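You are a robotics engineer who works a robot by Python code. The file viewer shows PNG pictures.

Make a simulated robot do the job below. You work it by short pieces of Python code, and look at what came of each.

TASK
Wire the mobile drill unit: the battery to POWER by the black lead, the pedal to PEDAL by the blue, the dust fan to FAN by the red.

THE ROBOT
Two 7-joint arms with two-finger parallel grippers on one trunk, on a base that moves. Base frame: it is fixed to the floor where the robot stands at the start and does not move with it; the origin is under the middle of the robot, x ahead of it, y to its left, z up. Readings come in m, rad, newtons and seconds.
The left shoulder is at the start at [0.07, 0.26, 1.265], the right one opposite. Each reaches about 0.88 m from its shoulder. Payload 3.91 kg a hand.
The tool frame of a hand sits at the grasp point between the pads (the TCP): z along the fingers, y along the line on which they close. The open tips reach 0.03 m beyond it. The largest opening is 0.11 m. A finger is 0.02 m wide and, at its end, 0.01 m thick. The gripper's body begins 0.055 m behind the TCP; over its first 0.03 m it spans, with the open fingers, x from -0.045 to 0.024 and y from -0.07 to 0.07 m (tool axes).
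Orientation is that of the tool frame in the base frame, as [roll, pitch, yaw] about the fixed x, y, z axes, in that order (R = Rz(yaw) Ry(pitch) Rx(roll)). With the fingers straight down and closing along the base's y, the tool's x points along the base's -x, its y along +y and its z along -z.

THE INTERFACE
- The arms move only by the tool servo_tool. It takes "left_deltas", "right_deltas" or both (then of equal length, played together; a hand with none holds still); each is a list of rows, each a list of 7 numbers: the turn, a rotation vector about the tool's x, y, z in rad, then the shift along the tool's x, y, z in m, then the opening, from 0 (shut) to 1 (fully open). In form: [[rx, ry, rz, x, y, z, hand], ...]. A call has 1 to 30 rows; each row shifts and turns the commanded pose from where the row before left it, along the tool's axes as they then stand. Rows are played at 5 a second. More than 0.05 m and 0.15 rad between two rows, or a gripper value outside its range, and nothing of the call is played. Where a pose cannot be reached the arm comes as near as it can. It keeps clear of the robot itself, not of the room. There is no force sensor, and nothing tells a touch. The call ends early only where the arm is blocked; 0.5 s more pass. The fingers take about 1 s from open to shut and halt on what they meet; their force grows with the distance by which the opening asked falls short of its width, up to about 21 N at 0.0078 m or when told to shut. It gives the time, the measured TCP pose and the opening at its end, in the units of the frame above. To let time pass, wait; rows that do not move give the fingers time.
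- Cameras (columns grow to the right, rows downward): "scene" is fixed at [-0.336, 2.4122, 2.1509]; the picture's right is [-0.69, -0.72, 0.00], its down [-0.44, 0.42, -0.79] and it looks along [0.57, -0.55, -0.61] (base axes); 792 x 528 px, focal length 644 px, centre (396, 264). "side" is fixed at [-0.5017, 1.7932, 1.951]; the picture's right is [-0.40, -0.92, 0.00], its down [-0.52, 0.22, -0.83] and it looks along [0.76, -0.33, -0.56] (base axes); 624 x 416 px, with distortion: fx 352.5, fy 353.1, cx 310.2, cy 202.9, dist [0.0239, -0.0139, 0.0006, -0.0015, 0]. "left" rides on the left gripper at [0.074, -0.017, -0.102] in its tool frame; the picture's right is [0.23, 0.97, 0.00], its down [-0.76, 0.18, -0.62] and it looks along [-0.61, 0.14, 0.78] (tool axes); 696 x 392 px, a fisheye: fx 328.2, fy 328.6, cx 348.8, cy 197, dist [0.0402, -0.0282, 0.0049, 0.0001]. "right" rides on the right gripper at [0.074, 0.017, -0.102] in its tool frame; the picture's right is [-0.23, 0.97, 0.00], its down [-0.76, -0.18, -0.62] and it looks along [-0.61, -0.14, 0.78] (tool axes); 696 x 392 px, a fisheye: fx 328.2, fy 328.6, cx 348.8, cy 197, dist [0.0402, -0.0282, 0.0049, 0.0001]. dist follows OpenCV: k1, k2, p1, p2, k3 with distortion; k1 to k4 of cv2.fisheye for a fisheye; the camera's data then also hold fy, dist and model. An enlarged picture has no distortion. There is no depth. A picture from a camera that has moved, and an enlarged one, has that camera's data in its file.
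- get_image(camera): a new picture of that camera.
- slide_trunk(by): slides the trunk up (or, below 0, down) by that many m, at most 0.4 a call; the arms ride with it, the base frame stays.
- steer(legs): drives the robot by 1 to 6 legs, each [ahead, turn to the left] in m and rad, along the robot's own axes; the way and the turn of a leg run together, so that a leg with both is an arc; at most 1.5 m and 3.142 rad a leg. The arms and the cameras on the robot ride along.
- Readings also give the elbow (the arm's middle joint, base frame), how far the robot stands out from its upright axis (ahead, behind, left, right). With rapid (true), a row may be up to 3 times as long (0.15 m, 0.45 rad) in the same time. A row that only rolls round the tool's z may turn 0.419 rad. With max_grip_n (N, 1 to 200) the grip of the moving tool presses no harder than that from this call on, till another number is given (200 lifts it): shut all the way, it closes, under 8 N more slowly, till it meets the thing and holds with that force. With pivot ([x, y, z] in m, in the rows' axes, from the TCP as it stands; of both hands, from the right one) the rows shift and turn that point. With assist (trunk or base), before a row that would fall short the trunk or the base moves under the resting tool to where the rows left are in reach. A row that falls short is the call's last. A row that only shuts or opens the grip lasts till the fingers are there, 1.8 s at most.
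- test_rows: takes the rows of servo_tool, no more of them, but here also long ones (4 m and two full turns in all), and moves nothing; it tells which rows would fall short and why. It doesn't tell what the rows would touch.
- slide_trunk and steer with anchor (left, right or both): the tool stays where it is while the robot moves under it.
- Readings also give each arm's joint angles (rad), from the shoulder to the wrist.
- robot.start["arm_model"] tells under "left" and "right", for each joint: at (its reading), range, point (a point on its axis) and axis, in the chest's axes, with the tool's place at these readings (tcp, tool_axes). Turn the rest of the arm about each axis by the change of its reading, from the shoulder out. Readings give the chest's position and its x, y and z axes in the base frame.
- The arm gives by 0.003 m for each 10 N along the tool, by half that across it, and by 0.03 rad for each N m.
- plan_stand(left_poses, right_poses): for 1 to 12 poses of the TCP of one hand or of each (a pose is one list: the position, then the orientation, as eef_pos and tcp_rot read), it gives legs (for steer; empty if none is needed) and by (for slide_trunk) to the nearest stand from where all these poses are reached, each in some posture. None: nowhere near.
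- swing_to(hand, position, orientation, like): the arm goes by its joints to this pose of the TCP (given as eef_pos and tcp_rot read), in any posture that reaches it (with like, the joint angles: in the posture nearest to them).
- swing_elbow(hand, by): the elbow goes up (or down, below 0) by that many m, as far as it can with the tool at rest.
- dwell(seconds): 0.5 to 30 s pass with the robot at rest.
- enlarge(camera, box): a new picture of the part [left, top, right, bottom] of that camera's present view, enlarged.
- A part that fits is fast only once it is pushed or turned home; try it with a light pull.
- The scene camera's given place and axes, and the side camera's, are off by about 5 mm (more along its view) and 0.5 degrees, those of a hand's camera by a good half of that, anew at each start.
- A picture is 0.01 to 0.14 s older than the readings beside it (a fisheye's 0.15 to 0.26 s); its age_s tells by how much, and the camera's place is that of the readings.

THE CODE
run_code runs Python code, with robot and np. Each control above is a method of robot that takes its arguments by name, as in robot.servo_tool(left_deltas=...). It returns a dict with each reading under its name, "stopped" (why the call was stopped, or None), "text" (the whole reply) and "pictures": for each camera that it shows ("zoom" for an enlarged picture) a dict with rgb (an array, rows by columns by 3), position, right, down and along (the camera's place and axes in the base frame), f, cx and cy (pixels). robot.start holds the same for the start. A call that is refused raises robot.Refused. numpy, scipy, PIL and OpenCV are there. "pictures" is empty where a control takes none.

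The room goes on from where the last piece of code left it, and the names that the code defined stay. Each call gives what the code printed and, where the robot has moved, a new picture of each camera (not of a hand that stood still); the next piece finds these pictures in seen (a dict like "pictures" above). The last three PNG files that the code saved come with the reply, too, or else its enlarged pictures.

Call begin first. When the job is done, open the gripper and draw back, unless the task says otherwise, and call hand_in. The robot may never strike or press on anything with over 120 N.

Request:
begin()

```text
The code runs in /workdir/runs/start0.
time_s: 0.0
left_eef_pos: [0.3702, 0.4433, 1.1435]
left_tcp_rot: [-3.141, 0.0, 3.141]
left_grip_width: 0.1101
left_joint angles: [-0.274, 2.244, 0.26, 2.243, -1.079, 0.442, 2.539]
left_elbow: [0.166, 0.551, 1.4904]
right_eef_pos: [0.4562, 0.0193, 1.1283]
right_tcp_rot: [3.141, 0.0, 3.141]
right_grip_width: 0.1102
right_joint angles: [2.033, -0.033, -1.749, 1.693, -1.318, 0.436, -2.972]
right_elbow: [0.4076, -0.2192, 1.429]
trunk travel left (down, up): [-0.775, 0.165]
robot x, y, heading: [0.0022, 0.0018, -0.0]
stands out: [0.502, 0.284, 0.635, 0.323]
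chest position: [-0.0001, 0.001, 1.2642]
chest axes: [[1.0, 0.0, -0.0001], [0.0, 1.0, -0.0002], [0.0001, 0.0002, 1.0]]
at 0 s; pictures: scene, right, left, side
```

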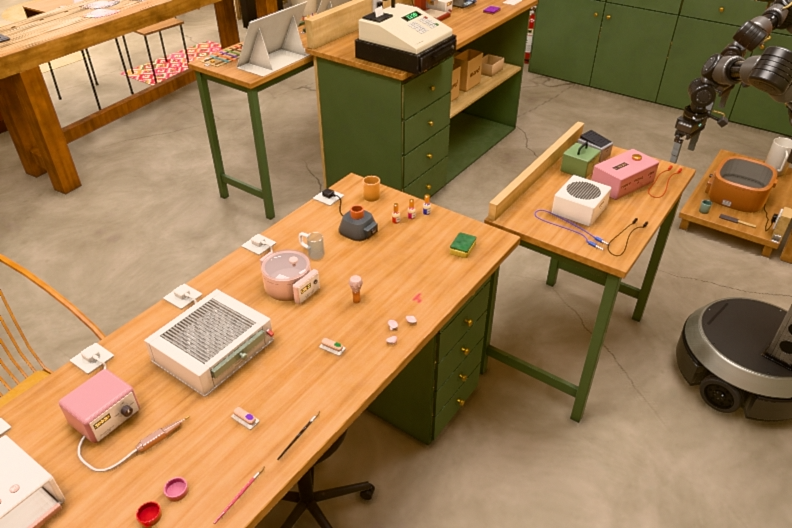

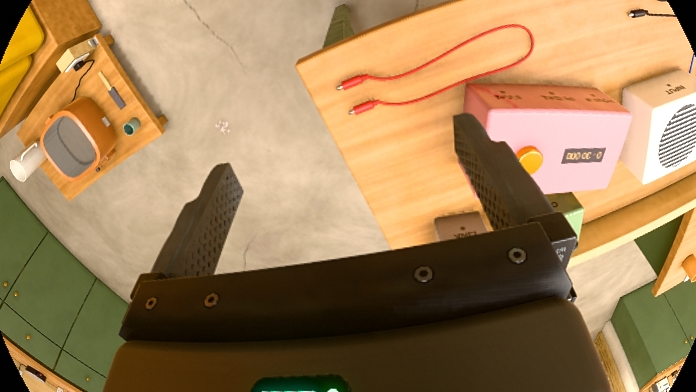

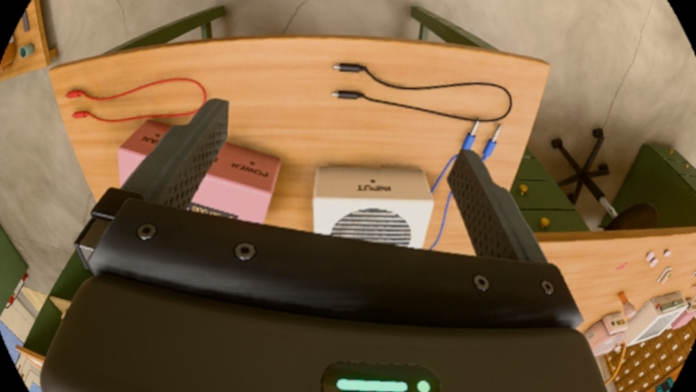

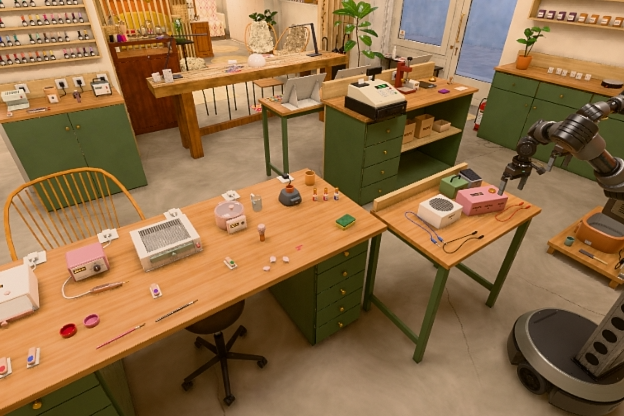

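```python
print(robot.start.keys())
print(robot.start["arm_model"])
for k,v in robot.start["pictures"].items():
    print(k,{a:b for a,b in v.items() if a!='rgb'})
r=robot.enlarge(camera="scene",box=[520,110,700,290])
r=robot.enlarge(camera="side",box=[390,150,550,270])
print(r['text'])
```

```text
dict_keys(['stopped', 'text', 'time_s', 'left_eef_pos', 'left_tcp_rot', 'left_grip_width', 'left_joint angles', 'left_elbow', 'right_eef_pos', 'right_tcp_rot', 'right_grip_width', 'right_joint angles', 'right_elbow', 'trunk travel left (down, up)', 'robot x, y, heading', 'stands out', 'chest position', 'chest axes', 'pictures', 'arm_model'])
{'left': {'at': [-0.27471, 2.24432, 0.25988, 2.24188, -1.07826, 0.44139, 2.53928], 'range': [[-1.15192, 2.96706], [-0.40143, 2.56563], [-2.56563, 2.56563], [0.03491, 2.51327], [-1.46608, 1.46608], [-2.00713, 2.00713], [-3.00197, 3.00197]], 'point': [[0.0698, 0.1875, 0.0001], [0.0698, 0.2599, 0.0001], [0.089, 0.3486, 0.0683], [0.1643, 0.5506, 0.2253], [0.342, 0.4246, 0.1394], [0.3693, 0.4434, 0.0693], [0.3693, 0.4434, 0.0143]], 'axis': [[0.0, -1.0, -0.0002], [0.9625, 0.0001, -0.2711], [-0.1691, -0.7815, -0.6006], [0.0425, 0.603, -0.7966], [-0.7448, -0.5123, -0.4276], [-0.5667, 0.8239, -0.0001], [-0.0003, -0.0002, 1.0]], 'slides': [False, False, False, False, False, False, False], 'tcp': [0.3694, 0.4434, -0.1207], 'tool_axes': [[-1.0, -0.0001, -0.0003], [-0.0001, 1.0, 0.0002], [0.0003, 0.0002, -1.0]]}, 'right': {'at': [2.03366, -0.03316, -1.74934, 1.69245, -1.3186, 0.43546, -2.97299], 'range': [[-1.15192, 2.96706], [-0.40143, 2.56563], [-2.56563, 2.56563], [0.03491, 2.51327], [-1.46608, 1.46608], [-2.00713, 2.00713], [-3.00197, 3.00197]], 'point': [[0.0698, -0.1881, 0.0], [0.0698, -0.2604, 0.0], [0.1713, -0.2567, 0.0507], [0.4097, -0.2174,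 0.1636], [0.4238, 0.0129, 0.1242], [0.4561, 0.0184, 0.0539], [0.4561, 0.0184, -0.0011]], 'axis': [[0.0, -1.0, -0.0002], [0.4466, 0.0002, -0.8947], [0.8942, 0.033, 0.4464], [-0.4448, 0.1772, 0.8779], [0.8937, 0.1521, 0.4221], [-0.1679, 0.9858, 0.0002], [0.0002, 0.0002, -1.0]], 'slides': [False, False, False, False, False, False, False], 'tcp': [0.4561, 0.0185, -0.1361], 'tool_axes': [[-1.0, -0.0001, -0.0002], [-0.0001, 1.0, 0.0002], [0.0002, 0.0002, -1.0]]}}
scene {'position': array([-0.336 ,  2.4122,  2.1509]), 'right': array([-0.6926, -0.7213,  0.    ]), 'down': array([-0.4409,  0.4234, -0.7914]), 'along': array([ 0.5709, -0.5481, -0.6113]), 'f': 643.7, 'cx': 396.0, 'cy': 264.0, 'age_s': 0.064}
right {'position': array([0.3818, 0.0357, 1.2314]), 'right': array([ 2.259e-01,  9.742e-01, -2.000e-04]), 'down': array([ 0.7627, -0.1767,  0.6222]), 'along': array([ 0.6061, -0.1407, -0.7829]), 'f': 328.2, 'cx': 348.8, 'cy': 197.0, 'fy': 328.6, 'dist': array([ 0.0402, -0.0282,  0.0049,  0.0001]), 'model': 'fisheye', 'age_s': 0.214}
left {'position': array([0.2981, 0.4271, 1.2472]), 'right': array([-2.281e-01,  9.736e-01, -1.000e-04]), 'down': array([0.7622, 0.1787, 0.6223]), 'along': array([ 0.6059,  0.1419, -0.7828]), 'f': 328.2, 'cx': 348.8, 'cy': 197.0, 'fy': 328.6, 'dist': array([ 0.0402, -0.0282,  0.0049,  0.0001]), 'model': 'fisheye', 'age_s': 0.236}
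side {'position': array([-0.5017,  1.7932,  1.951 ]), 'right': array([-0.3972, -0.9177,  0.    ]), 'down': array([-0.5161,  0.2234, -0.8269]), 'along': array([ 0.7589, -0.3285, -0.5624]), 'f': 352.5, 'cx': 310.2, 'cy': 202.9, 'fy': 353.1, 'dist': array([ 0.0239, -0.0139,  0.0006, -0.0015,  0.    ]), 'model': 'radial', 'age_s': 0.106}
3.46 times; it has an f, cx and cy of its own
at 0 s; pictures: 002_zoom.png, 003_zoom.png
```

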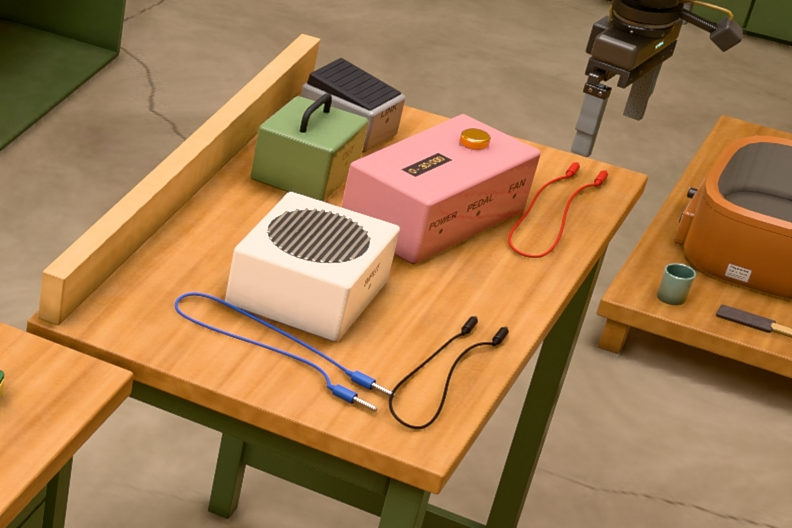

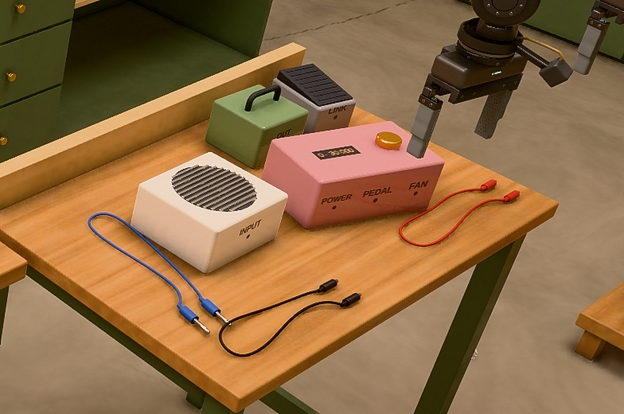

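```python
import cv2, time
from scipy.spatial.transform import Rotation as Rot
from PIL import Image
def ray(p,u,v):
    m=p.get('model')
    K=np.array([[p['f'],0,p['cx']],[0,p.get('fy',p['f']),p['cy']],[0,0,1.]])
    pt=np.array([[[u,v]]],float)
    if m=='fisheye':
        x,y=cv2.fisheye.undistortPoints(pt,K,np.array(p['dist'],float))[0,0]
    elif m=='radial':
        x,y=cv2.undistortPoints(pt,K,np.array(p['dist'],float))[0,0]
    else:
        x,y=(u-p['cx'])/p['f'],(v-p['cy'])/p.get('fy',p['f'])
    d=x*np.array(p['right'])+y*np.array(p['down'])+np.array(p['along'])
    return np.array(p['position'],float),d/np.linalg.norm(d)
def proj(p,P):
    P=np.atleast_2d(P)-np.array(p['position'])
    c=np.stack([P@np.array(p['right']),P@np.array(p['down']),P@np.array(p['along'])],1)
    K=np.array([[p['f'],0,p['cx']],[0,p.get('fy',p['f']),p['cy']],[0,0,1.]])
    m=p.get('model')
    if m=='fisheye':
        o=cv2.fisheye.projectPoints(c[None],np.zeros(3),np.zeros(3),K,np.array(p['dist'],float))[0][0]
    elif m=='radial':
        o=cv2.projectPoints(c,np.zeros(3),np.zeros(3),K,np.array(p['dist'],float))[0][:,0]
    else:
        o=np.stack([c[:,0]/c[:,2]*K[0,0]+K[0,2],c[:,1]/c[:,2]*K[1,1]+K[1,2]],1)
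    return o
def tri(obs):
    A=np.zeros((3,3));b=np.zeros(3);rs=[]
    for p,u,v in obs:
        o,d=ray(p,u,v);M=np.eye(3)-np.outer(d,d);A+=M;b+=M@o;rs.append((o,M))
    X=np.linalg.solve(A,b)
    return X,[round(float(np.linalg.norm(M@(X-o))),4) for o,M in rs]
def onz(p,u,v,z):
    o,d=ray(p,u,v);return o+d*(z-o[2])/d[2]
np.set_printoptions(precision=4,suppress=True)
Z={}
def zoom(cam,box,name=None):
    r=robot.enlarge(camera=cam,box=[int(b) for b in box]);p=r['pictures']['zoom']
    if name: Z[name]=p
    return p
S0=robot.start['pictures']
a=zoom('right',[320,0,696,260],'r0')
b=zoom('left',[290,30,560,260],'l0')
c=zoom('left',[40,40,300,240],'l1')
print({k:v for k,v in a.items() if k!='rgb'},a['rgb'].shape)
```

```text
{'position': array([0.3818, 0.0357, 1.2314]), 'right': array([ 0.2259,  0.9742, -0.0002]), 'down': array([ 0.7627, -0.1767,  0.6222]), 'along': array([ 0.6061, -0.1407, -0.7829]), 'f': 282.8, 'cx': 89.3, 'cy': 606.4, 'age_s': 0.214} (696, 696, 3)
at 0 s; pictures: 004_zoom.png, 005_zoom.png, 006_zoom.png
```

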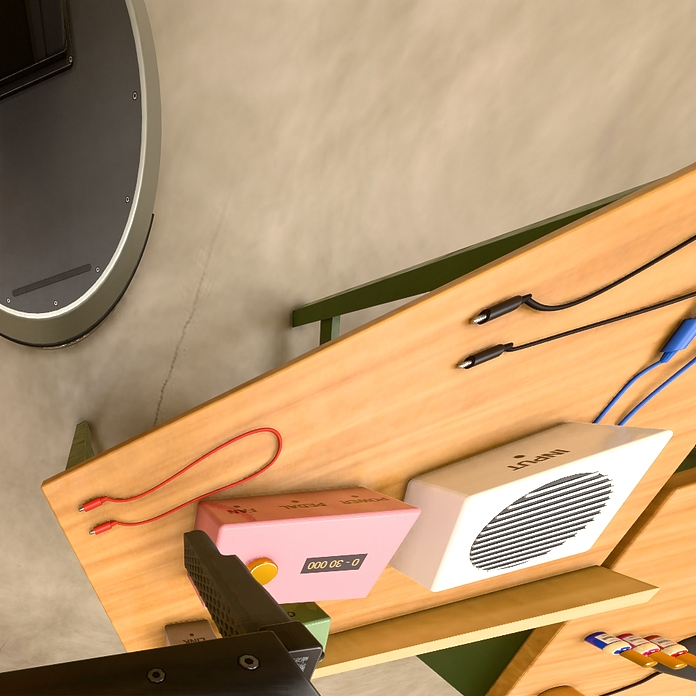

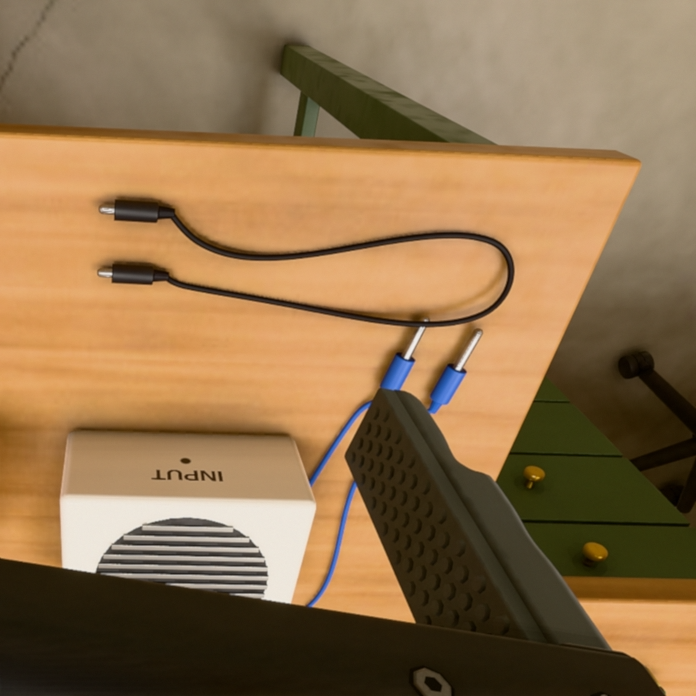

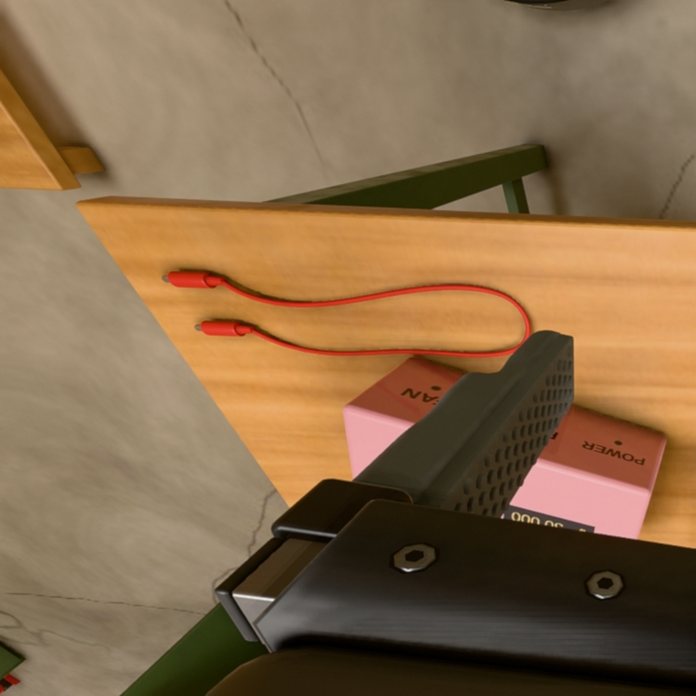

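```python
s=zoom('scene',[520,110,700,290],'s0'); d=zoom('side',[390,150,550,270],'d0')
r0,l0,l1=Z['r0'],Z['l0'],Z['l1']
print('corner R',tri([(s,646,176),(d,558,203),(r0,41,485),(l1,78,203)]))
print('corner L',tri([(s,438,478),(d,237,397),(l0,640,161)]))
print('INPUT',tri([(s,370,286),(d,248,237),(r0,520,457),(l0,186,461)]))
print('POWER',tri([(s,441,231),(d,334,208),(r0,354,499),(l1,618,442)]))
print('PEDAL',tri([(s,478,214),(d,375,200),(r0,295,502)]))
print('FAN',tri([(s,514,197),(d,416,193),(r0,238,506),(l1,436,389)]))
print('LINK',tri([(s,387,120),(d,335,117)]))
print('blk1',tri([(s,501,337),(d,350,299),(r0,505,307),(l0,137,211)]))
print('blk2',tri([(s,470,325),(d,328,286),(r0,487,355),(l0,133,272)]))
print('red1',tri([(s,601,178),(d,512,196),(r0,94,503),(l1,190,280)]))
print('red2',tri([(s,572,170),(d,488,185),(r0,103,527),(l1,220,328)]))
print('blue1',tri([(s,362,381),(d,209,307),(l0,398,372)]))
print('blue2',tri([(s,344,395),(d,187,315),(l0,448,385)]))
```

```text
corner R (array([ 0.4757, -0.0494,  0.83  ]), [0.0276, 0.0241, 0.0039, 0.0046])
corner L (array([0.33  , 0.736 , 0.8211]), [0.0197, 0.0181, 0.0065])
INPUT (array([0.5648, 0.521 , 0.8634]), [0.0263, 0.0198, 0.0061, 0.0062])
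POWER (array([0.5723, 0.3439, 0.8641]), [0.0274, 0.0211, 0.0049, 0.0071])
PEDAL (array([0.5623, 0.2675, 0.8657]), [0.0245, 0.0226, 0.0041])
FAN (array([0.5495, 0.1978, 0.8667]), [0.0261, 0.0206, 0.0044, 0.0051])
LINK (array([0.7518, 0.1838, 0.899 ]), [0.0253, 0.0253])
blk1 (array([0.4179, 0.4531, 0.8311]), [0.0234, 0.0198, 0.0049, 0.0043])
blk2 (array([0.4553, 0.4587, 0.8308]), [0.0253, 0.0206, 0.0052, 0.0055])
red1 (array([0.5122, 0.0149, 0.8383]), [0.0267, 0.0241, 0.003, 0.0032])
red2 (array([0.551 , 0.0202, 0.8364]), [0.0273, 0.0241, 0.0039, 0.003])
blue1 (array([0.4819, 0.6561, 0.8337]), [0.022, 0.0194, 0.0065])
blue2 (array([0.4824, 0.6948, 0.8324]), [0.0221, 0.0201, 0.0053])
at 0 s; pictures: 007_zoom.png, 008_zoom.png
```

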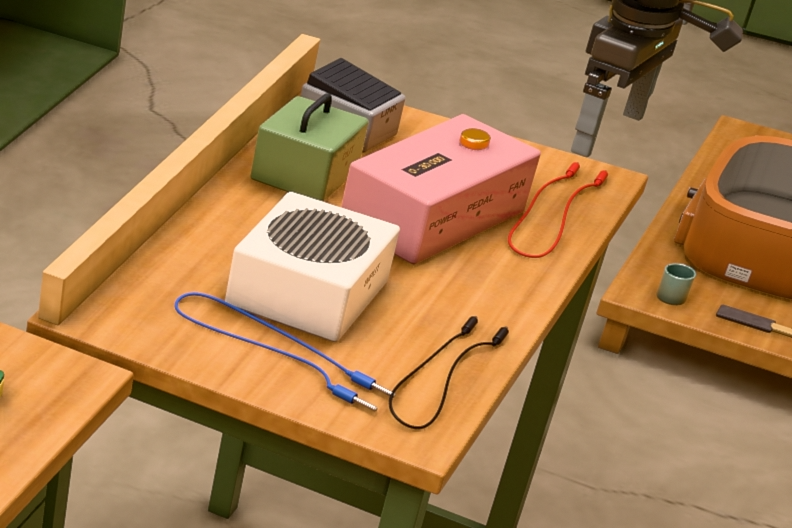

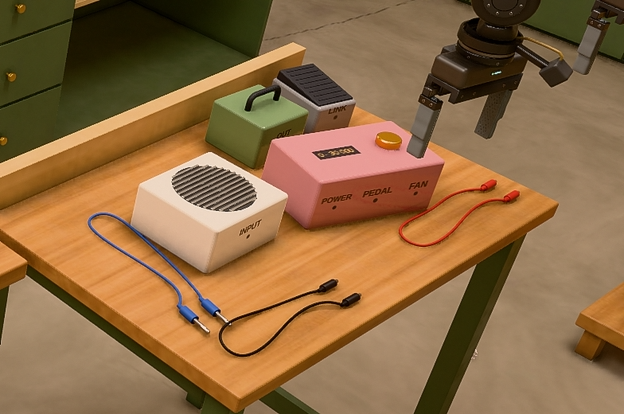

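```python
ST={}
def upd(r):
    for k,v in r.items():
        if k not in('pictures','text'): ST[k]=v
    return r
r=upd(robot.steer(legs=[[0,1.107],[0.29,0],[0,-1.0]]))
print(r['text'])
```

```text
time_s: 7.8
left_eef_pos: [0.4505, 0.7407, 1.1434]
left_tcp_rot: [3.141, 0.001, -3.035]
left_grip_width: 0.1101
left_joint angles: [-0.274, 2.244, 0.26, 2.243, -1.079, 0.442, 2.539]
left_elbow: [0.2377, 0.8279, 1.4911]
right_eef_pos: [0.582, 0.3267, 1.1285]
right_tcp_rot: [-3.141, -0.001, -3.034]
right_grip_width: 0.1102
right_joint angles: [2.033, -0.035, -1.749, 1.691, -1.319, 0.436, -2.974]
right_elbow: [0.5581, 0.0883, 1.43]
trunk travel left (down, up): [-0.775, 0.165]
robot x, y, heading: [0.1284, 0.2646, 0.108]
stands out: [0.503, 0.284, 0.635, 0.323]
chest position: [0.1302, 0.2596, 1.2642]
chest axes: [[0.9943, 0.1063, -0.0003], [-0.1063, 0.9943, 0.0002], [0.0003, -0.0002, 1.0]]
at 8 s; pictures: scene, right, left, side
```

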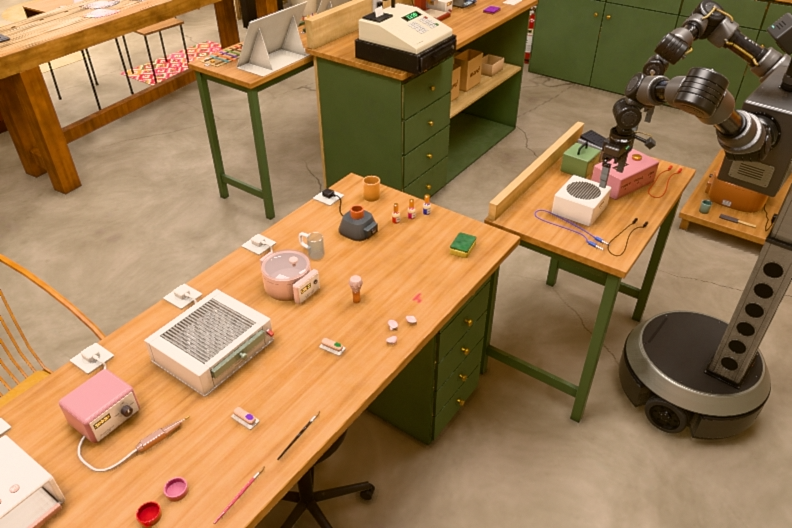

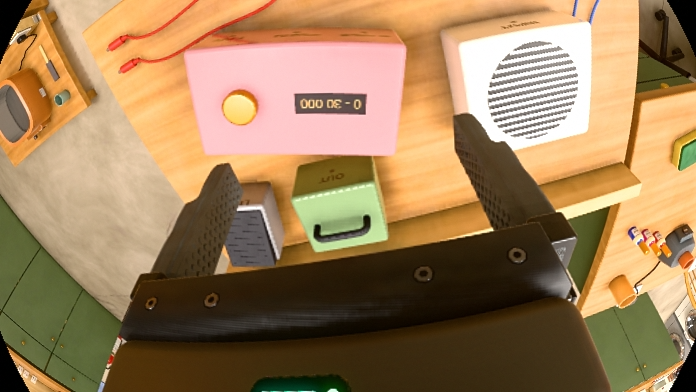

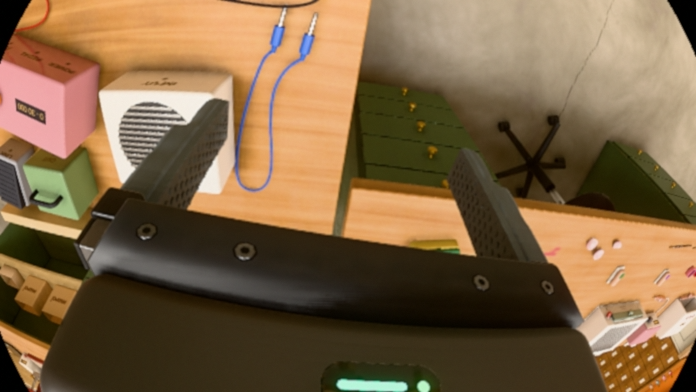

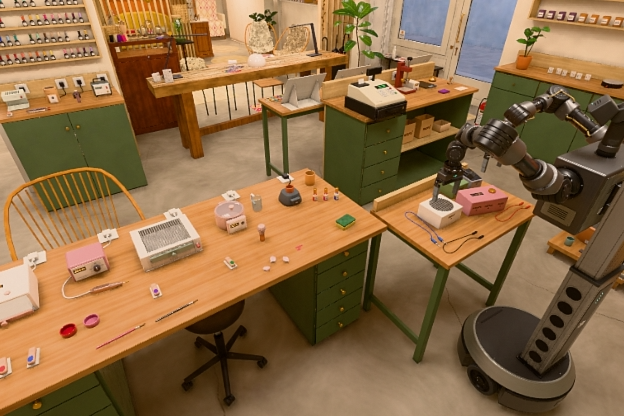

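```python
def getR(h): return Rot.from_euler('xyz',ST[h+'_tcp_rot']).as_matrix()
def getP(h): return np.array(ST[h+'_eef_pos'])
def Rd(psi,tilt=0,roll=0):
    # psi: heading of tool -x (deg); tilt>0: fingers lean forward (towards psi); roll about the forward axis
    return Rot.from_euler('z',psi,degrees=True).as_matrix()@Rot.from_euler('x',roll,degrees=True).as_matrix()@Rot.from_euler('y',-tilt,degrees=True).as_matrix()@np.diag([-1.,1,-1])
GR={'left':1.0,'right':1.0}
def mkrows(P0,R0,P1,R1,g,step=0.04,astep=0.14,n=None):
    rv=Rot.from_matrix(R0.T@R1).as_rotvec()
    if n is None: n=max(1,int(np.ceil(np.linalg.norm(P1-P0)/step)),int(np.ceil(np.linalg.norm(rv)/astep)))
    rows=[];R=R0.copy();dR=Rot.from_rotvec(rv/n).as_matrix()
    for i in range(n):
        rows.append(list(rv/n)+list(R.T@(P1-P0)/n)+[g]);R=R@dR
    return [[float(x) for x in r] for r in rows]
def status(h):
    R=getR(h);f=-R[:,0]
    print(h,'P',getP(h),'psi %.1f'%np.degrees(np.arctan2(f[1],f[0])),'z',R[:,2],'grip',ST[h+'_grip_width'],'q',ST[h+'_joint angles'],'elb',ST[h+'_elbow'])
def play(h,rows,**kw):
    for i in range(0,len(rows),30):
        r=upd(robot.servo_tool(**{h+'_deltas':rows[i:i+30]},**kw))
        if r['stopped']:
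            print('STOPPED',r['stopped']);break
    return r
def move(h,P=None,R=None,g=None,step=0.04,astep=0.14,quiet=False,**kw):
    if g is not None: GR[h]=g
    P0,R0=getP(h),getR(h)
    P=P0 if P is None else np.array(P,float);R=R0 if R is None else R
    r=play(h,mkrows(P0,R0,P,R,GR[h],step,astep),**kw)
    if not quiet: status(h)
    return r
def rel(h,d,rv=(0,0,0),g=None,step=0.01,astep=0.1,quiet=False,**kw):
    # shift d and turn rv given in base axes
    if g is not None: GR[h]=g
    R0=getR(h)
    r=play(h,mkrows(np.zeros(3),R0,np.array(d,float),Rot.from_rotvec(rv).as_matrix()@R0,GR[h],step,astep),**kw)
    if not quiet: status(h)
    return r
def test(h,wps):
    P0,R0=getP(h),getR(h);rows=[]
    for P,R in wps:
        rows+=mkrows(P0,R0,np.array(P,float),R,GR[h],n=1);P0,R0=np.array(P,float),R
    print(robot.test_rows(**{h+'_deltas':rows})['text'])
IM={}
def snap(cam,name):
    r=robot.get_image(camera=cam);p=r['pictures'][cam];IM[name]=p
    p['cam']=cam
    if cam in GR: p['P']=getP(cam);p['R']=getR(cam)
    return p
r=robot.get_image(camera='right');print(r['text'],r.keys())
snap('right','R1');snap('left','L1')
zoom('right',[200,120,420,280],'r1a')
zoom('right',[170,10,420,170],'r1b')
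zoom('left',[230,0,340,90],'l1a')
```

```text
taken dict_keys(['stopped', 'text', 'taken', 'pictures'])
at 8 s; pictures: 014_zoom.png, 015_zoom.png, 016_zoom.png
```

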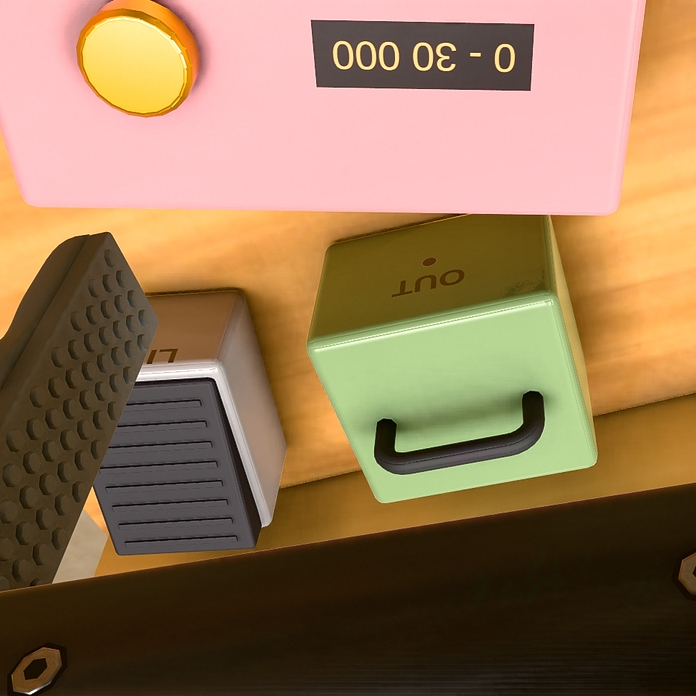

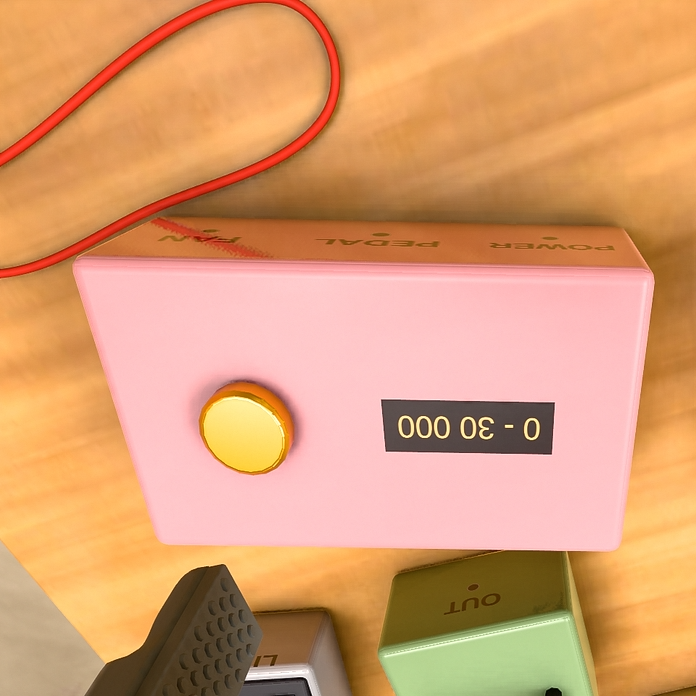

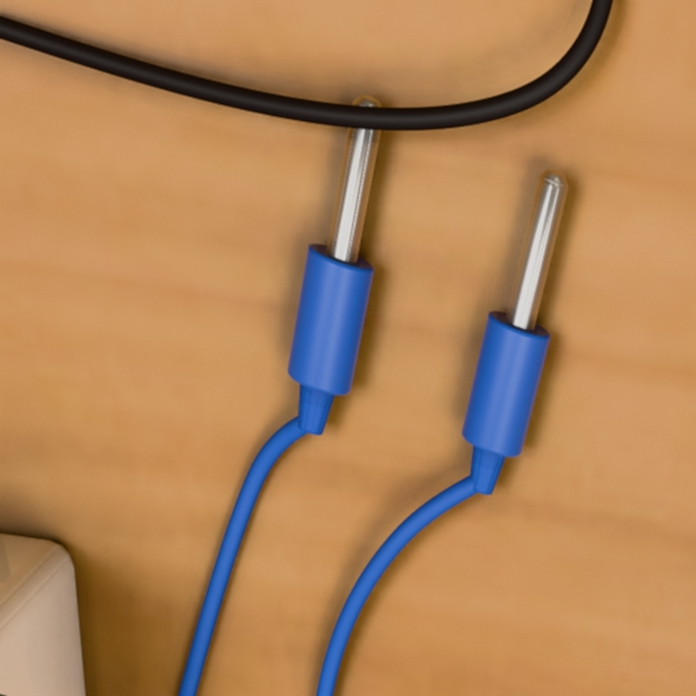

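```python
test('right',[((0.47,0.15,1.05),Rd(0,10))])
test('left',[((0.45,0.52,1.05),Rd(-10,10))])
move('right',(0.47,0.15,1.05),Rd(0,10))
move('left',(0.45,0.52,1.05),Rd(-10,10))
snap('right','R2');snap('left','L2')
print(IM['R2']['position'],getP('right')+getR('right')@np.array([0.074,0.017,-0.102]))
print(IM['L2']['position'],getP('left')+getR('left')@np.array([0.074,-0.017,-0.102]))
```

```text
right hand would fall short: row 1 (row 1: joint 4 at its end (1 is at the shoulder); short by 0.031 m and 0.035 rad; the last pose is in reach with the trunk moved by 0.1 m; with assist the robot looks for a place from which the rows are in reach)
left hand would fall short: row 1 (row 1: joint 2, 4 at its end (1 is at the shoulder); short by 0.118 m and 0.175 rad; the last pose is in reach with the trunk moved by -0.25 m; with assist the robot looks for a place from which the rows are in reach)
right P [0.4871 0.1769 1.0615] psi 0.8 z [ 0.1455  0.0026 -0.9894] grip 0.1102 q [2.197, 0.122, -2.053, 2.51, -0.958, -0.012, -2.36] elb [0.544, 0.0252, 1.4753]
left P [0.4505 0.6287 1.0958] psi -2.0 z [ 0.0855 -0.0126 -0.9963] grip 0.1101 q [-0.463, 2.56, 0.257, 2.512, -0.611, 0.113, 2.847] elb [0.3185, 0.7433, 1.5387]
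[0.399  0.196  1.1535] [0.3996 0.1948 1.1531]
[0.3686 0.6152 1.1926] [0.3675 0.6156 1.1912]
at 12 s; pictures: scene, right, left, side
```

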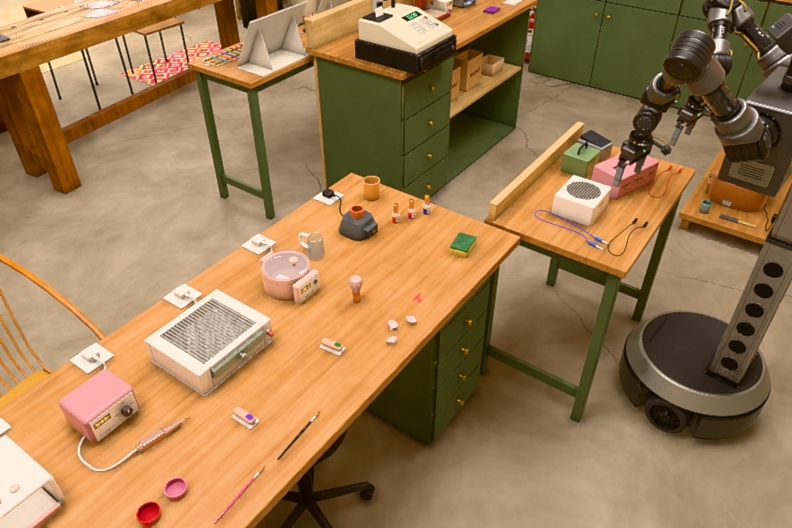

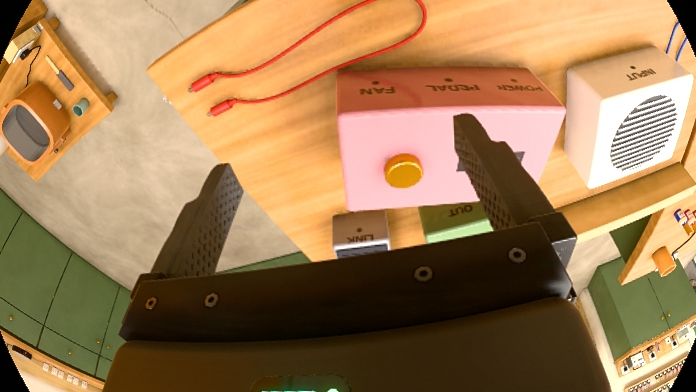

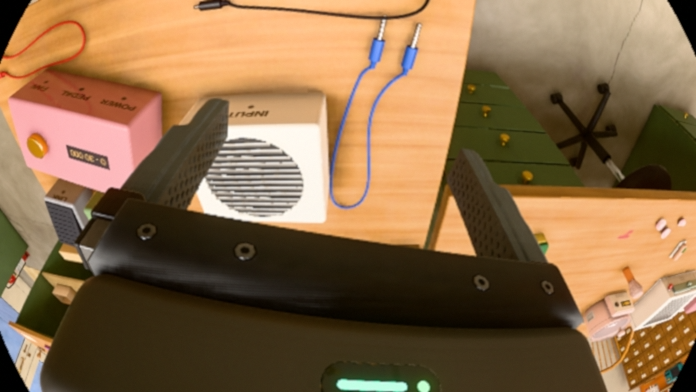

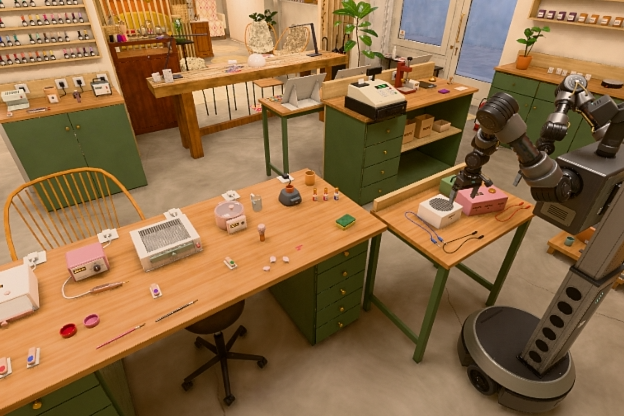

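```python
from scipy.optimize import least_squares
AM=robot.start['arm_model']
def chest():
    return np.array(ST['chest position']),np.array(ST['chest axes']).T
def fk(h,q,ch=None,full=False):
    m=AM[h];R=np.eye(3);t=np.zeros(3);pts=[]
    for i in range(7):
        p=np.array(m['point'][i]);a=np.array(m['axis'][i]);a=a/np.linalg.norm(a)
        pts.append(R@p+t)
        Ri=Rot.from_rotvec(a*(q[i]-m['at'][i])).as_matrix()
        t=R@(p-Ri@p)+t;R=R@Ri
    c,C=ch or chest()
    P=C@(R@np.array(m['tcp'])+t)+c;RR=C@R@np.array(m['tool_axes']).T
    if full: return P,RR,np.array([C@p+c for p in pts])
    return P,RR
for h in GR:
    P,R=fk(h,ST[h+'_joint angles']);print(P,getP(h),Rot.from_matrix(R.T@getR(h)).as_rotvec())
def ik(h,P,R,q0,ch=None,w=0.002):
    lo,hi=np.array(AM[h]['range']).T;mid=(lo+hi)/2;hw=(hi-lo)/2
    def f(q):
        p,r=fk(h,q,ch)
        return np.r_[(p-P),0.2*Rot.from_matrix(r.T@R).as_rotvec(),w*((q-mid)/hw)**3]
    s=least_squares(f,np.clip(q0,lo+1e-3,hi-1e-3),bounds=(lo,hi),max_nfev=60)
    e=np.linalg.norm(s.fun[:6]);return s.x,e,np.min(np.minimum(s.x-lo,hi-s.x))
def iks(h,P,R,n=12,ch=None,show=True):
    lo,hi=np.array(AM[h]['range']).T;rng=np.random.default_rng(0);out=[]
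    for i in range(n):
        q0=np.array(ST[h+'_joint angles']) if i==0 else rng.uniform(lo,hi)
        q,e,m=ik(h,np.array(P,float),R,q0,ch)
        if e<0.002 and not any(np.abs(q-o[0]).max()<0.15 for o in out):
            out.append((q,m,fk(h,q,ch,True)[2][3],i))
    if show:
        for q,m,el,i in out: print('  ',i,q.round(2),'margin %.2f'%m,'elbow',el.round(2))
    return out
t0=time.time()
for h,P,R in [('left',(0.42,0.455,0.85),Rd(-85)),('left',(0.74,0.33,0.89),Rd(-5)),('left',(0.54,0.35,0.89),Rd(-9)),('right',(0.42,0.455,0.85),Rd(-85)),('right',(0.74,0.33,0.89),Rd(-5)),('right',(0.54,0.35,0.89),Rd(-9))]:
    print(h,P);iks(h,P,R)
print(time.time()-t0)
```

```text
[0.4515 0.6289 1.0961] [0.4505 0.6287 1.0958] [ 0.0015  0.0001 -0.0017]
[0.4882 0.1798 1.0615] [0.4879 0.1788 1.063 ] [-0.0013  0.0012  0.0011]
left (0.42, 0.455, 0.85)
   8 [ 1.48  0.26 -2.2   2.3  -1.12 -0.48  1.94] margin 0.21 elbow [0.53 0.64 1.21]
left (0.74, 0.33, 0.89)
   1 [ 1.49 -0.25 -2.05  0.66 -1.21  0.31  2.36] margin 0.15 elbow [0.54 0.45 1.22]
   9 [ 1.01 -0.29 -0.08  0.56 -1.3  -1.67  1.4 ] margin 0.11 elbow [0.5  0.45 1.1 ]
left (0.54, 0.35, 0.89)
   1 [ 1.37  0.12 -1.7   1.82 -1.47 -0.23  3.  ] margin 0.00 elbow [0.54 0.58 1.18]
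   7 [ 1.91 -0.22 -2.54  1.91 -0.49  0.03 -3.  ] margin 0.00 elbow [0.53 0.47 1.36]
right (0.42, 0.455, 0.85)
   9 [ 0.24 -0.37 -1.04  1.57  0.06 -2.01  2.61] margin 0.00 elbow [0.31 0.18 0.94]
right (0.74, 0.33, 0.89)
   3 [ 1.37 -0.4   1.94  0.03  1.36  0.43 -1.09] margin 0.00 elbow [0.56 0.17 1.18]
   9 [ 0.78 -0.34 -0.15  0.98 -0.5  -1.84  1.02] margin 0.06 elbow [0.49 0.17 1.03]
   11 [ 1.46 -0.27 -1.98  0.57 -1.27  0.26  2.67] margin 0.13 elbow [0.57 0.18 1.21]
right (0.54, 0.35, 0.89)
   0 [ 1.62 -0.19 -2.06  1.65 -1.06  0.01 -2.61] margin 0.21 elbow [0.58 0.15 1.27]
5.074646472930908
at 12 s; pictures: none, as the robot has not moved
```

```python
def can(h,P,R):
    t=robot.test_rows(**{h+'_deltas':mkrows(getP(h),getR(h),np.array(P,float),R,GR[h],n=1)})
    return t
t=can('right',(0.50,0.20,1.00),Rd(0));print(t)
def go(h,P=None,R=None,g=None,**kw):
    P=getP(h) if P is None else P; R=getR(h) if R is None else R
    t=can(h,P,R)
    if 'fall short' in t['text'] and 'would fall short' in t['text']:
        print('NOT MOVED',np.array(P),t['text']);return False
    r=move(h,P,R,g,**kw);return not r['stopped']
SOCK={'INPUT':np.array([0.5648,0.521,0.8634]),'POWER':np.array([0.5723,0.3439,0.8641]),'PEDAL':np.array([0.5623,0.2675,0.8657]),'FAN':np.array([0.5495,0.1978,0.8667])}
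SOCK['OUT'],e=tri([(Z['r1a'],429,262),(Z['d0'],287,143)]);print(SOCK['OUT'],e,onz(Z['r1a'],429,262,0.865))
print(onz(IM['R2'],359,229,0.865))
for k,(u,v) in {'FAN':((209,231),(375,83)),'PEDAL':((380,234),(447,81)),'POWER':((549,238),(514,80))}.items():
    print(k,tri([(Z['r1b'],*u),(IM['R2'],*v)]))
```

```text
{'stopped': None, 'text': 'every row is in reach', 'every row is in reach': '', 'pictures': {}}
[0.7558 0.2801 0.8447] [0.0065, 0.0065] [0.7497 0.2846 0.865 ]
[0.7703 0.1404 0.865 ]
FAN (array([0.553 , 0.1985, 0.8602]), [0.0005, 0.0005])
PEDAL (array([0.564 , 0.2716, 0.8592]), [0.0004, 0.0004])
POWER (array([0.5735, 0.346 , 0.8599]), [0.0008, 0.0008])
at 12 s; pictures: scene, side
```

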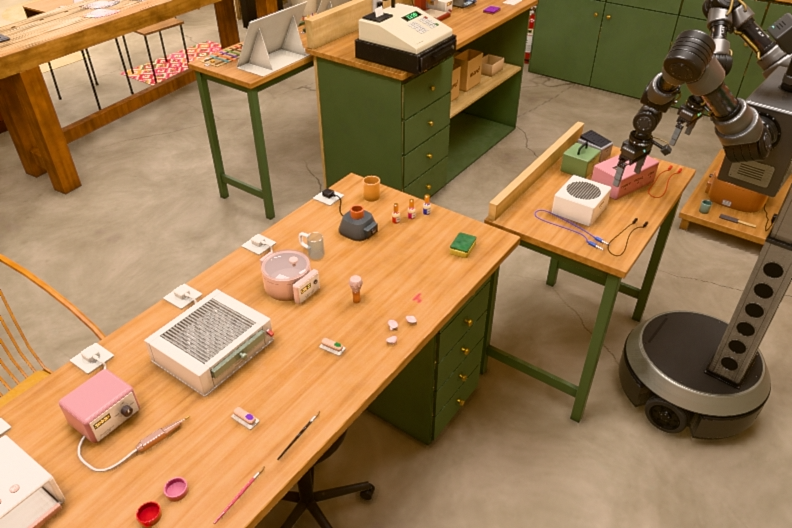

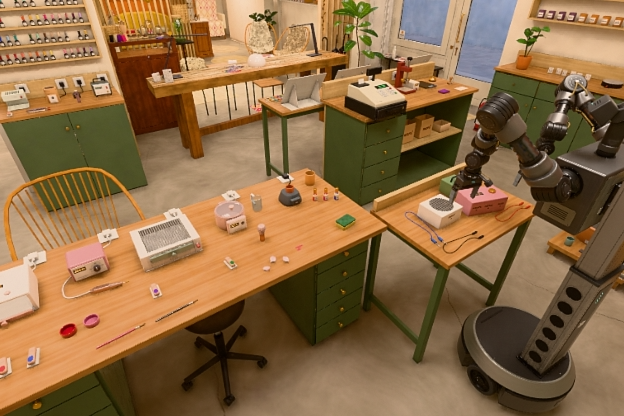

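```python
SOCK.update({'FAN':np.array([0.553,0.1985,0.860]),'PEDAL':np.array([0.564,0.2716,0.860]),'POWER':np.array([0.5735,0.346,0.860]),'OUT':np.array([0.753,0.284,0.860]),'LINK':np.array([0.774,0.14,0.860]),'INPUT':np.array([0.567,0.521,0.860])})
def zoomat(cam,base,X,half=58,name=None):
    u,v=proj(base,X)[0]
    W,H=base['rgb'].shape[1],base['rgb'].shape[0]
    if not(5<u<W-5 and 5<v<H-5): return None
    b=[max(0,u-half),max(0,v-half),min(W,u+half),min(H,v+half)]
    try: p=zoom(cam,b,name)
    except robot.Refused as e:
        print('refused',e);return None
    p['cam']=cam
    return p
VIEWS=[]
def survey(h):
    p=snap(h,'tmp');v={'h':h,'full':p,'z':{},'P':getP(h),'R':getR(h),'q':ST[h+'_joint angles']}
    for k,X in SOCK.items():
        u,w=proj(p,X)[0]
        if 60<u<640 and 8<w<255:
            z=zoomat(h,p,X,50)
            if z is not None: v['z'][k]=z
    VIEWS.append(v);return v
def sheet(ims,name,cols=6,sz=200,labels=None):
    rows=(len(ims)+cols-1)//cols
    S=np.zeros((rows*sz,cols*sz,3),np.uint8)
    for i,im in enumerate(ims):
        a=cv2.resize(np.ascontiguousarray(im),(sz,sz),interpolation=cv2.INTER_AREA if im.shape[0]>sz else cv2.INTER_CUBIC)
        if labels: cv2.putText(a,labels[i],(2,12),0,0.45,(0,0,255),1)
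        S[i//cols*sz:(i//cols+1)*sz,i%cols*sz:(i%cols+1)*sz]=a
    Image.fromarray(S).save(name)
def crop(p,u,v,hw):
    return cv2.getRectSubPix(np.ascontiguousarray(p['rgb']),(2*hw,2*hw),(float(u),float(v)))
for P,R in [((0.50,0.20,1.00),Rd(0)),((0.52,0.12,0.99),Rd(22)),((0.53,0.29,1.0),Rd(-35)),((0.68,0.26,1.03),Rd(-35)),((0.68,0.2,1.02),Rd(0)),((0.68,0.12,1.02),Rd(25)),((0.70,0.1,1.02),Rd(-10,-15))]:
    if go('right',P,R): survey('right')
ims=[];lab=[]
for i,v in enumerate(VIEWS):
    for k,z in v['z'].items():
        u,w=proj(z,SOCK[k])[0];ims.append(crop(z,u,w,120));lab.append(f'{i} {k}')
sheet(ims,'a.png',labels=lab)
```

```text
right P [0.4986 0.1994 0.9986] psi 0.1 z [ 0.005   0.0046 -1.    ] grip 0.1102 q [1.991, 0.115, -2.131, 2.314, -0.923, -0.007, -2.531] elb [0.5787, 0.0281, 1.404]
NOT MOVED [0.52 0.12 0.99] right hand would fall short: row 1 (row 1: joint 7 at its end (1 is at the shoulder); short by 0.014 m and 0.07 rad; the last pose is in reach with the trunk moved by 0.1 m; with assist the robot looks for a place from which the rows are in reach)
right P [0.5307 0.2892 0.9995] psi -35.1 z [-0.0053 -0.0006 -1.    ] grip 0.1102 q [1.962, -0.054, -2.061, 2.0, -0.953, 0.162, -1.986] elb [0.5744, 0.095, 1.3942]
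right P [0.6798 0.2592 1.032 ] psi -35.0 z [ 0.0015 -0.003  -1.    ] grip 0.1102 q [1.986, 0.026, -2.194, 1.557, -0.967, 0.421, -2.463] elb [0.5786, 0.0596, 1.4021]
right P [0.6789 0.2027 1.0211] psi -0.1 z [ 0.004   0.0016 -1.    ] grip 0.1102 q [2.101, 0.063, -2.461, 1.71, -0.67, 0.415, -3.005] elb [0.5666, 0.0426, 1.4378]
NOT MOVED [0.68 0.12 1.02] right hand would fall short: row 1 (row 1: joint 3, 7 at its end (1 is at the shoulder); short by 0.075 m and 0.401 rad; another posture of the arm reaches the last pose; with assist the robot looks for a place from which the rows are in reach)
NOT MOVED [0.7  0.1  1.02] right hand would fall short: row 1 (row 1: joint 3, 7 at its end (1 is at the shoulder); short by 0.071 m and 0.209 rad; another posture of the arm reaches the last pose; with assist the robot looks for a place from which the rows are in reach)
at 17 s; pictures: scene, right, side, a.png
```

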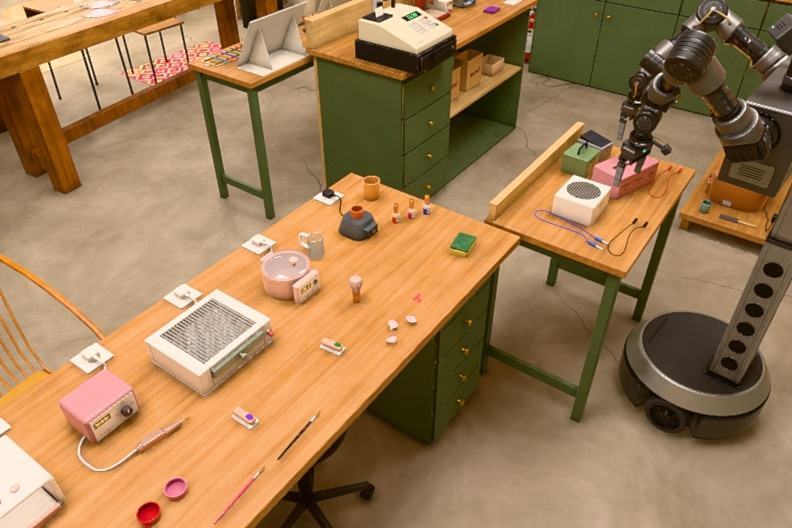

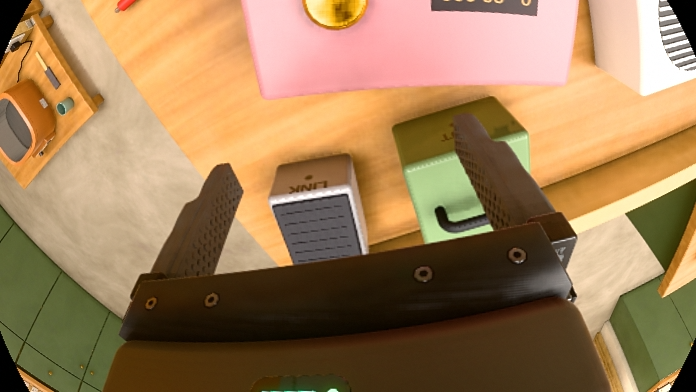

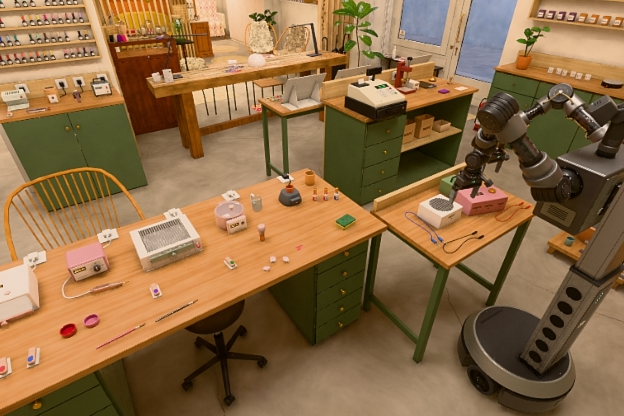

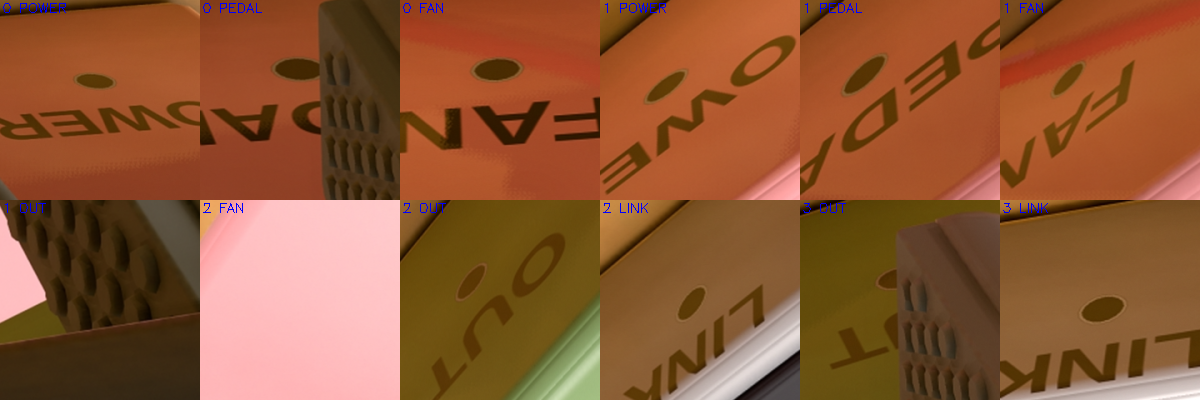

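```python
for P,R in [((0.69,0.30,1.02),Rd(-3)),((0.68,0.2,1.03),Rd(-25,0,12)),((0.60,0.25,1.06),Rd(-10,-15)),((0.50,0.28,0.97),Rd(-10,10)),((0.50,0.2,0.98),Rd(-50,0)),((0.52,0.02,1.0),Rd(-30,0))]:
    if go('right',P,R): survey('right')
for P,R in [((0.50,0.62,0.98),Rd(-10)),((0.51,0.54,0.97),Rd(0)),((0.51,0.45,0.98),Rd(-30))]:
    if go('left',P,R): survey('left')
```

```text
right P [0.6911 0.2981 1.0182] psi -3.0 z [-0.0012 -0.0035 -1.    ] grip 0.1102 q [2.026, -0.15, -2.398, 1.435, -0.724, 0.557, -2.918] elb [0.5596, 0.1221, 1.4043]
right P [0.6792 0.2005 1.0297] psi -24.8 z [ 0.0807  0.1887 -0.9787] grip 0.1102 q [2.046, 0.278, -2.29, 1.827, -0.716, 0.213, -2.635] elb [0.5726, -0.0385, 1.4148]
right P [0.599  0.2492 1.0587] psi -10.1 z [-0.245   0.0464 -0.9684] grip 0.1102 q [2.086, 0.099, -2.217, 1.763, -0.796, 0.635, -2.745] elb [0.5672, 0.0354, 1.4341]
right P [0.4995 0.281  0.97  ] psi -9.8 z [ 0.1657 -0.023  -0.9859] grip 0.1102 q [1.981, -0.215, -2.149, 2.149, -0.942, -0.089, -2.182] elb [0.5535, 0.1526, 1.3968]
right P [0.5008 0.1994 0.9822] psi -50.0 z [ 0.002  -0.0049 -1.    ] grip 0.1102 q [1.922, 0.119, -2.114, 2.286, -0.976, -0.037, -1.676] elb [0.5876, 0.0309, 1.3797]
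right P [0.5199 0.022  1.0006] psi -30.2 z [-0.0035 -0.0021 -1.    ] grip 0.1102 q [2.005, 0.705, -2.222, 2.457, -1.096, -0.052, -2.449] elb [0.5306, -0.1872, 1.3784]
left P [0.5003 0.6192 0.98  ] psi -10.2 z [ 0.0061  0.0056 -1.    ] grip 0.1101 q [-1.018, 2.482, 0.578, 2.262, -0.827, -0.03, 2.66] elb [0.42, 0.7738, 1.4061]
NOT MOVED [0.51 0.54 0.97] left hand would fall short: row 1 (row 1: joint 1, 2 at its end (1 is at the shoulder); short by 0.022 m and 0.052 rad; the last pose is in reach with the trunk moved by 0.05 m; with assist the robot looks for a place from which the rows are in reach)
NOT MOVED [0.51 0.45 0.98] left hand would fall short: row 1 (row 1: joint 1, 2 at its end (1 is at the shoulder); short by 0.106 m and 0.209 rad; another posture of the arm reaches the last pose; with assist the robot looks for a place from which the rows are in reach)
at 29 s; pictures: scene, right, left, side, 088_zoom.png, 092_zoom.png, 093_zoom.png
```

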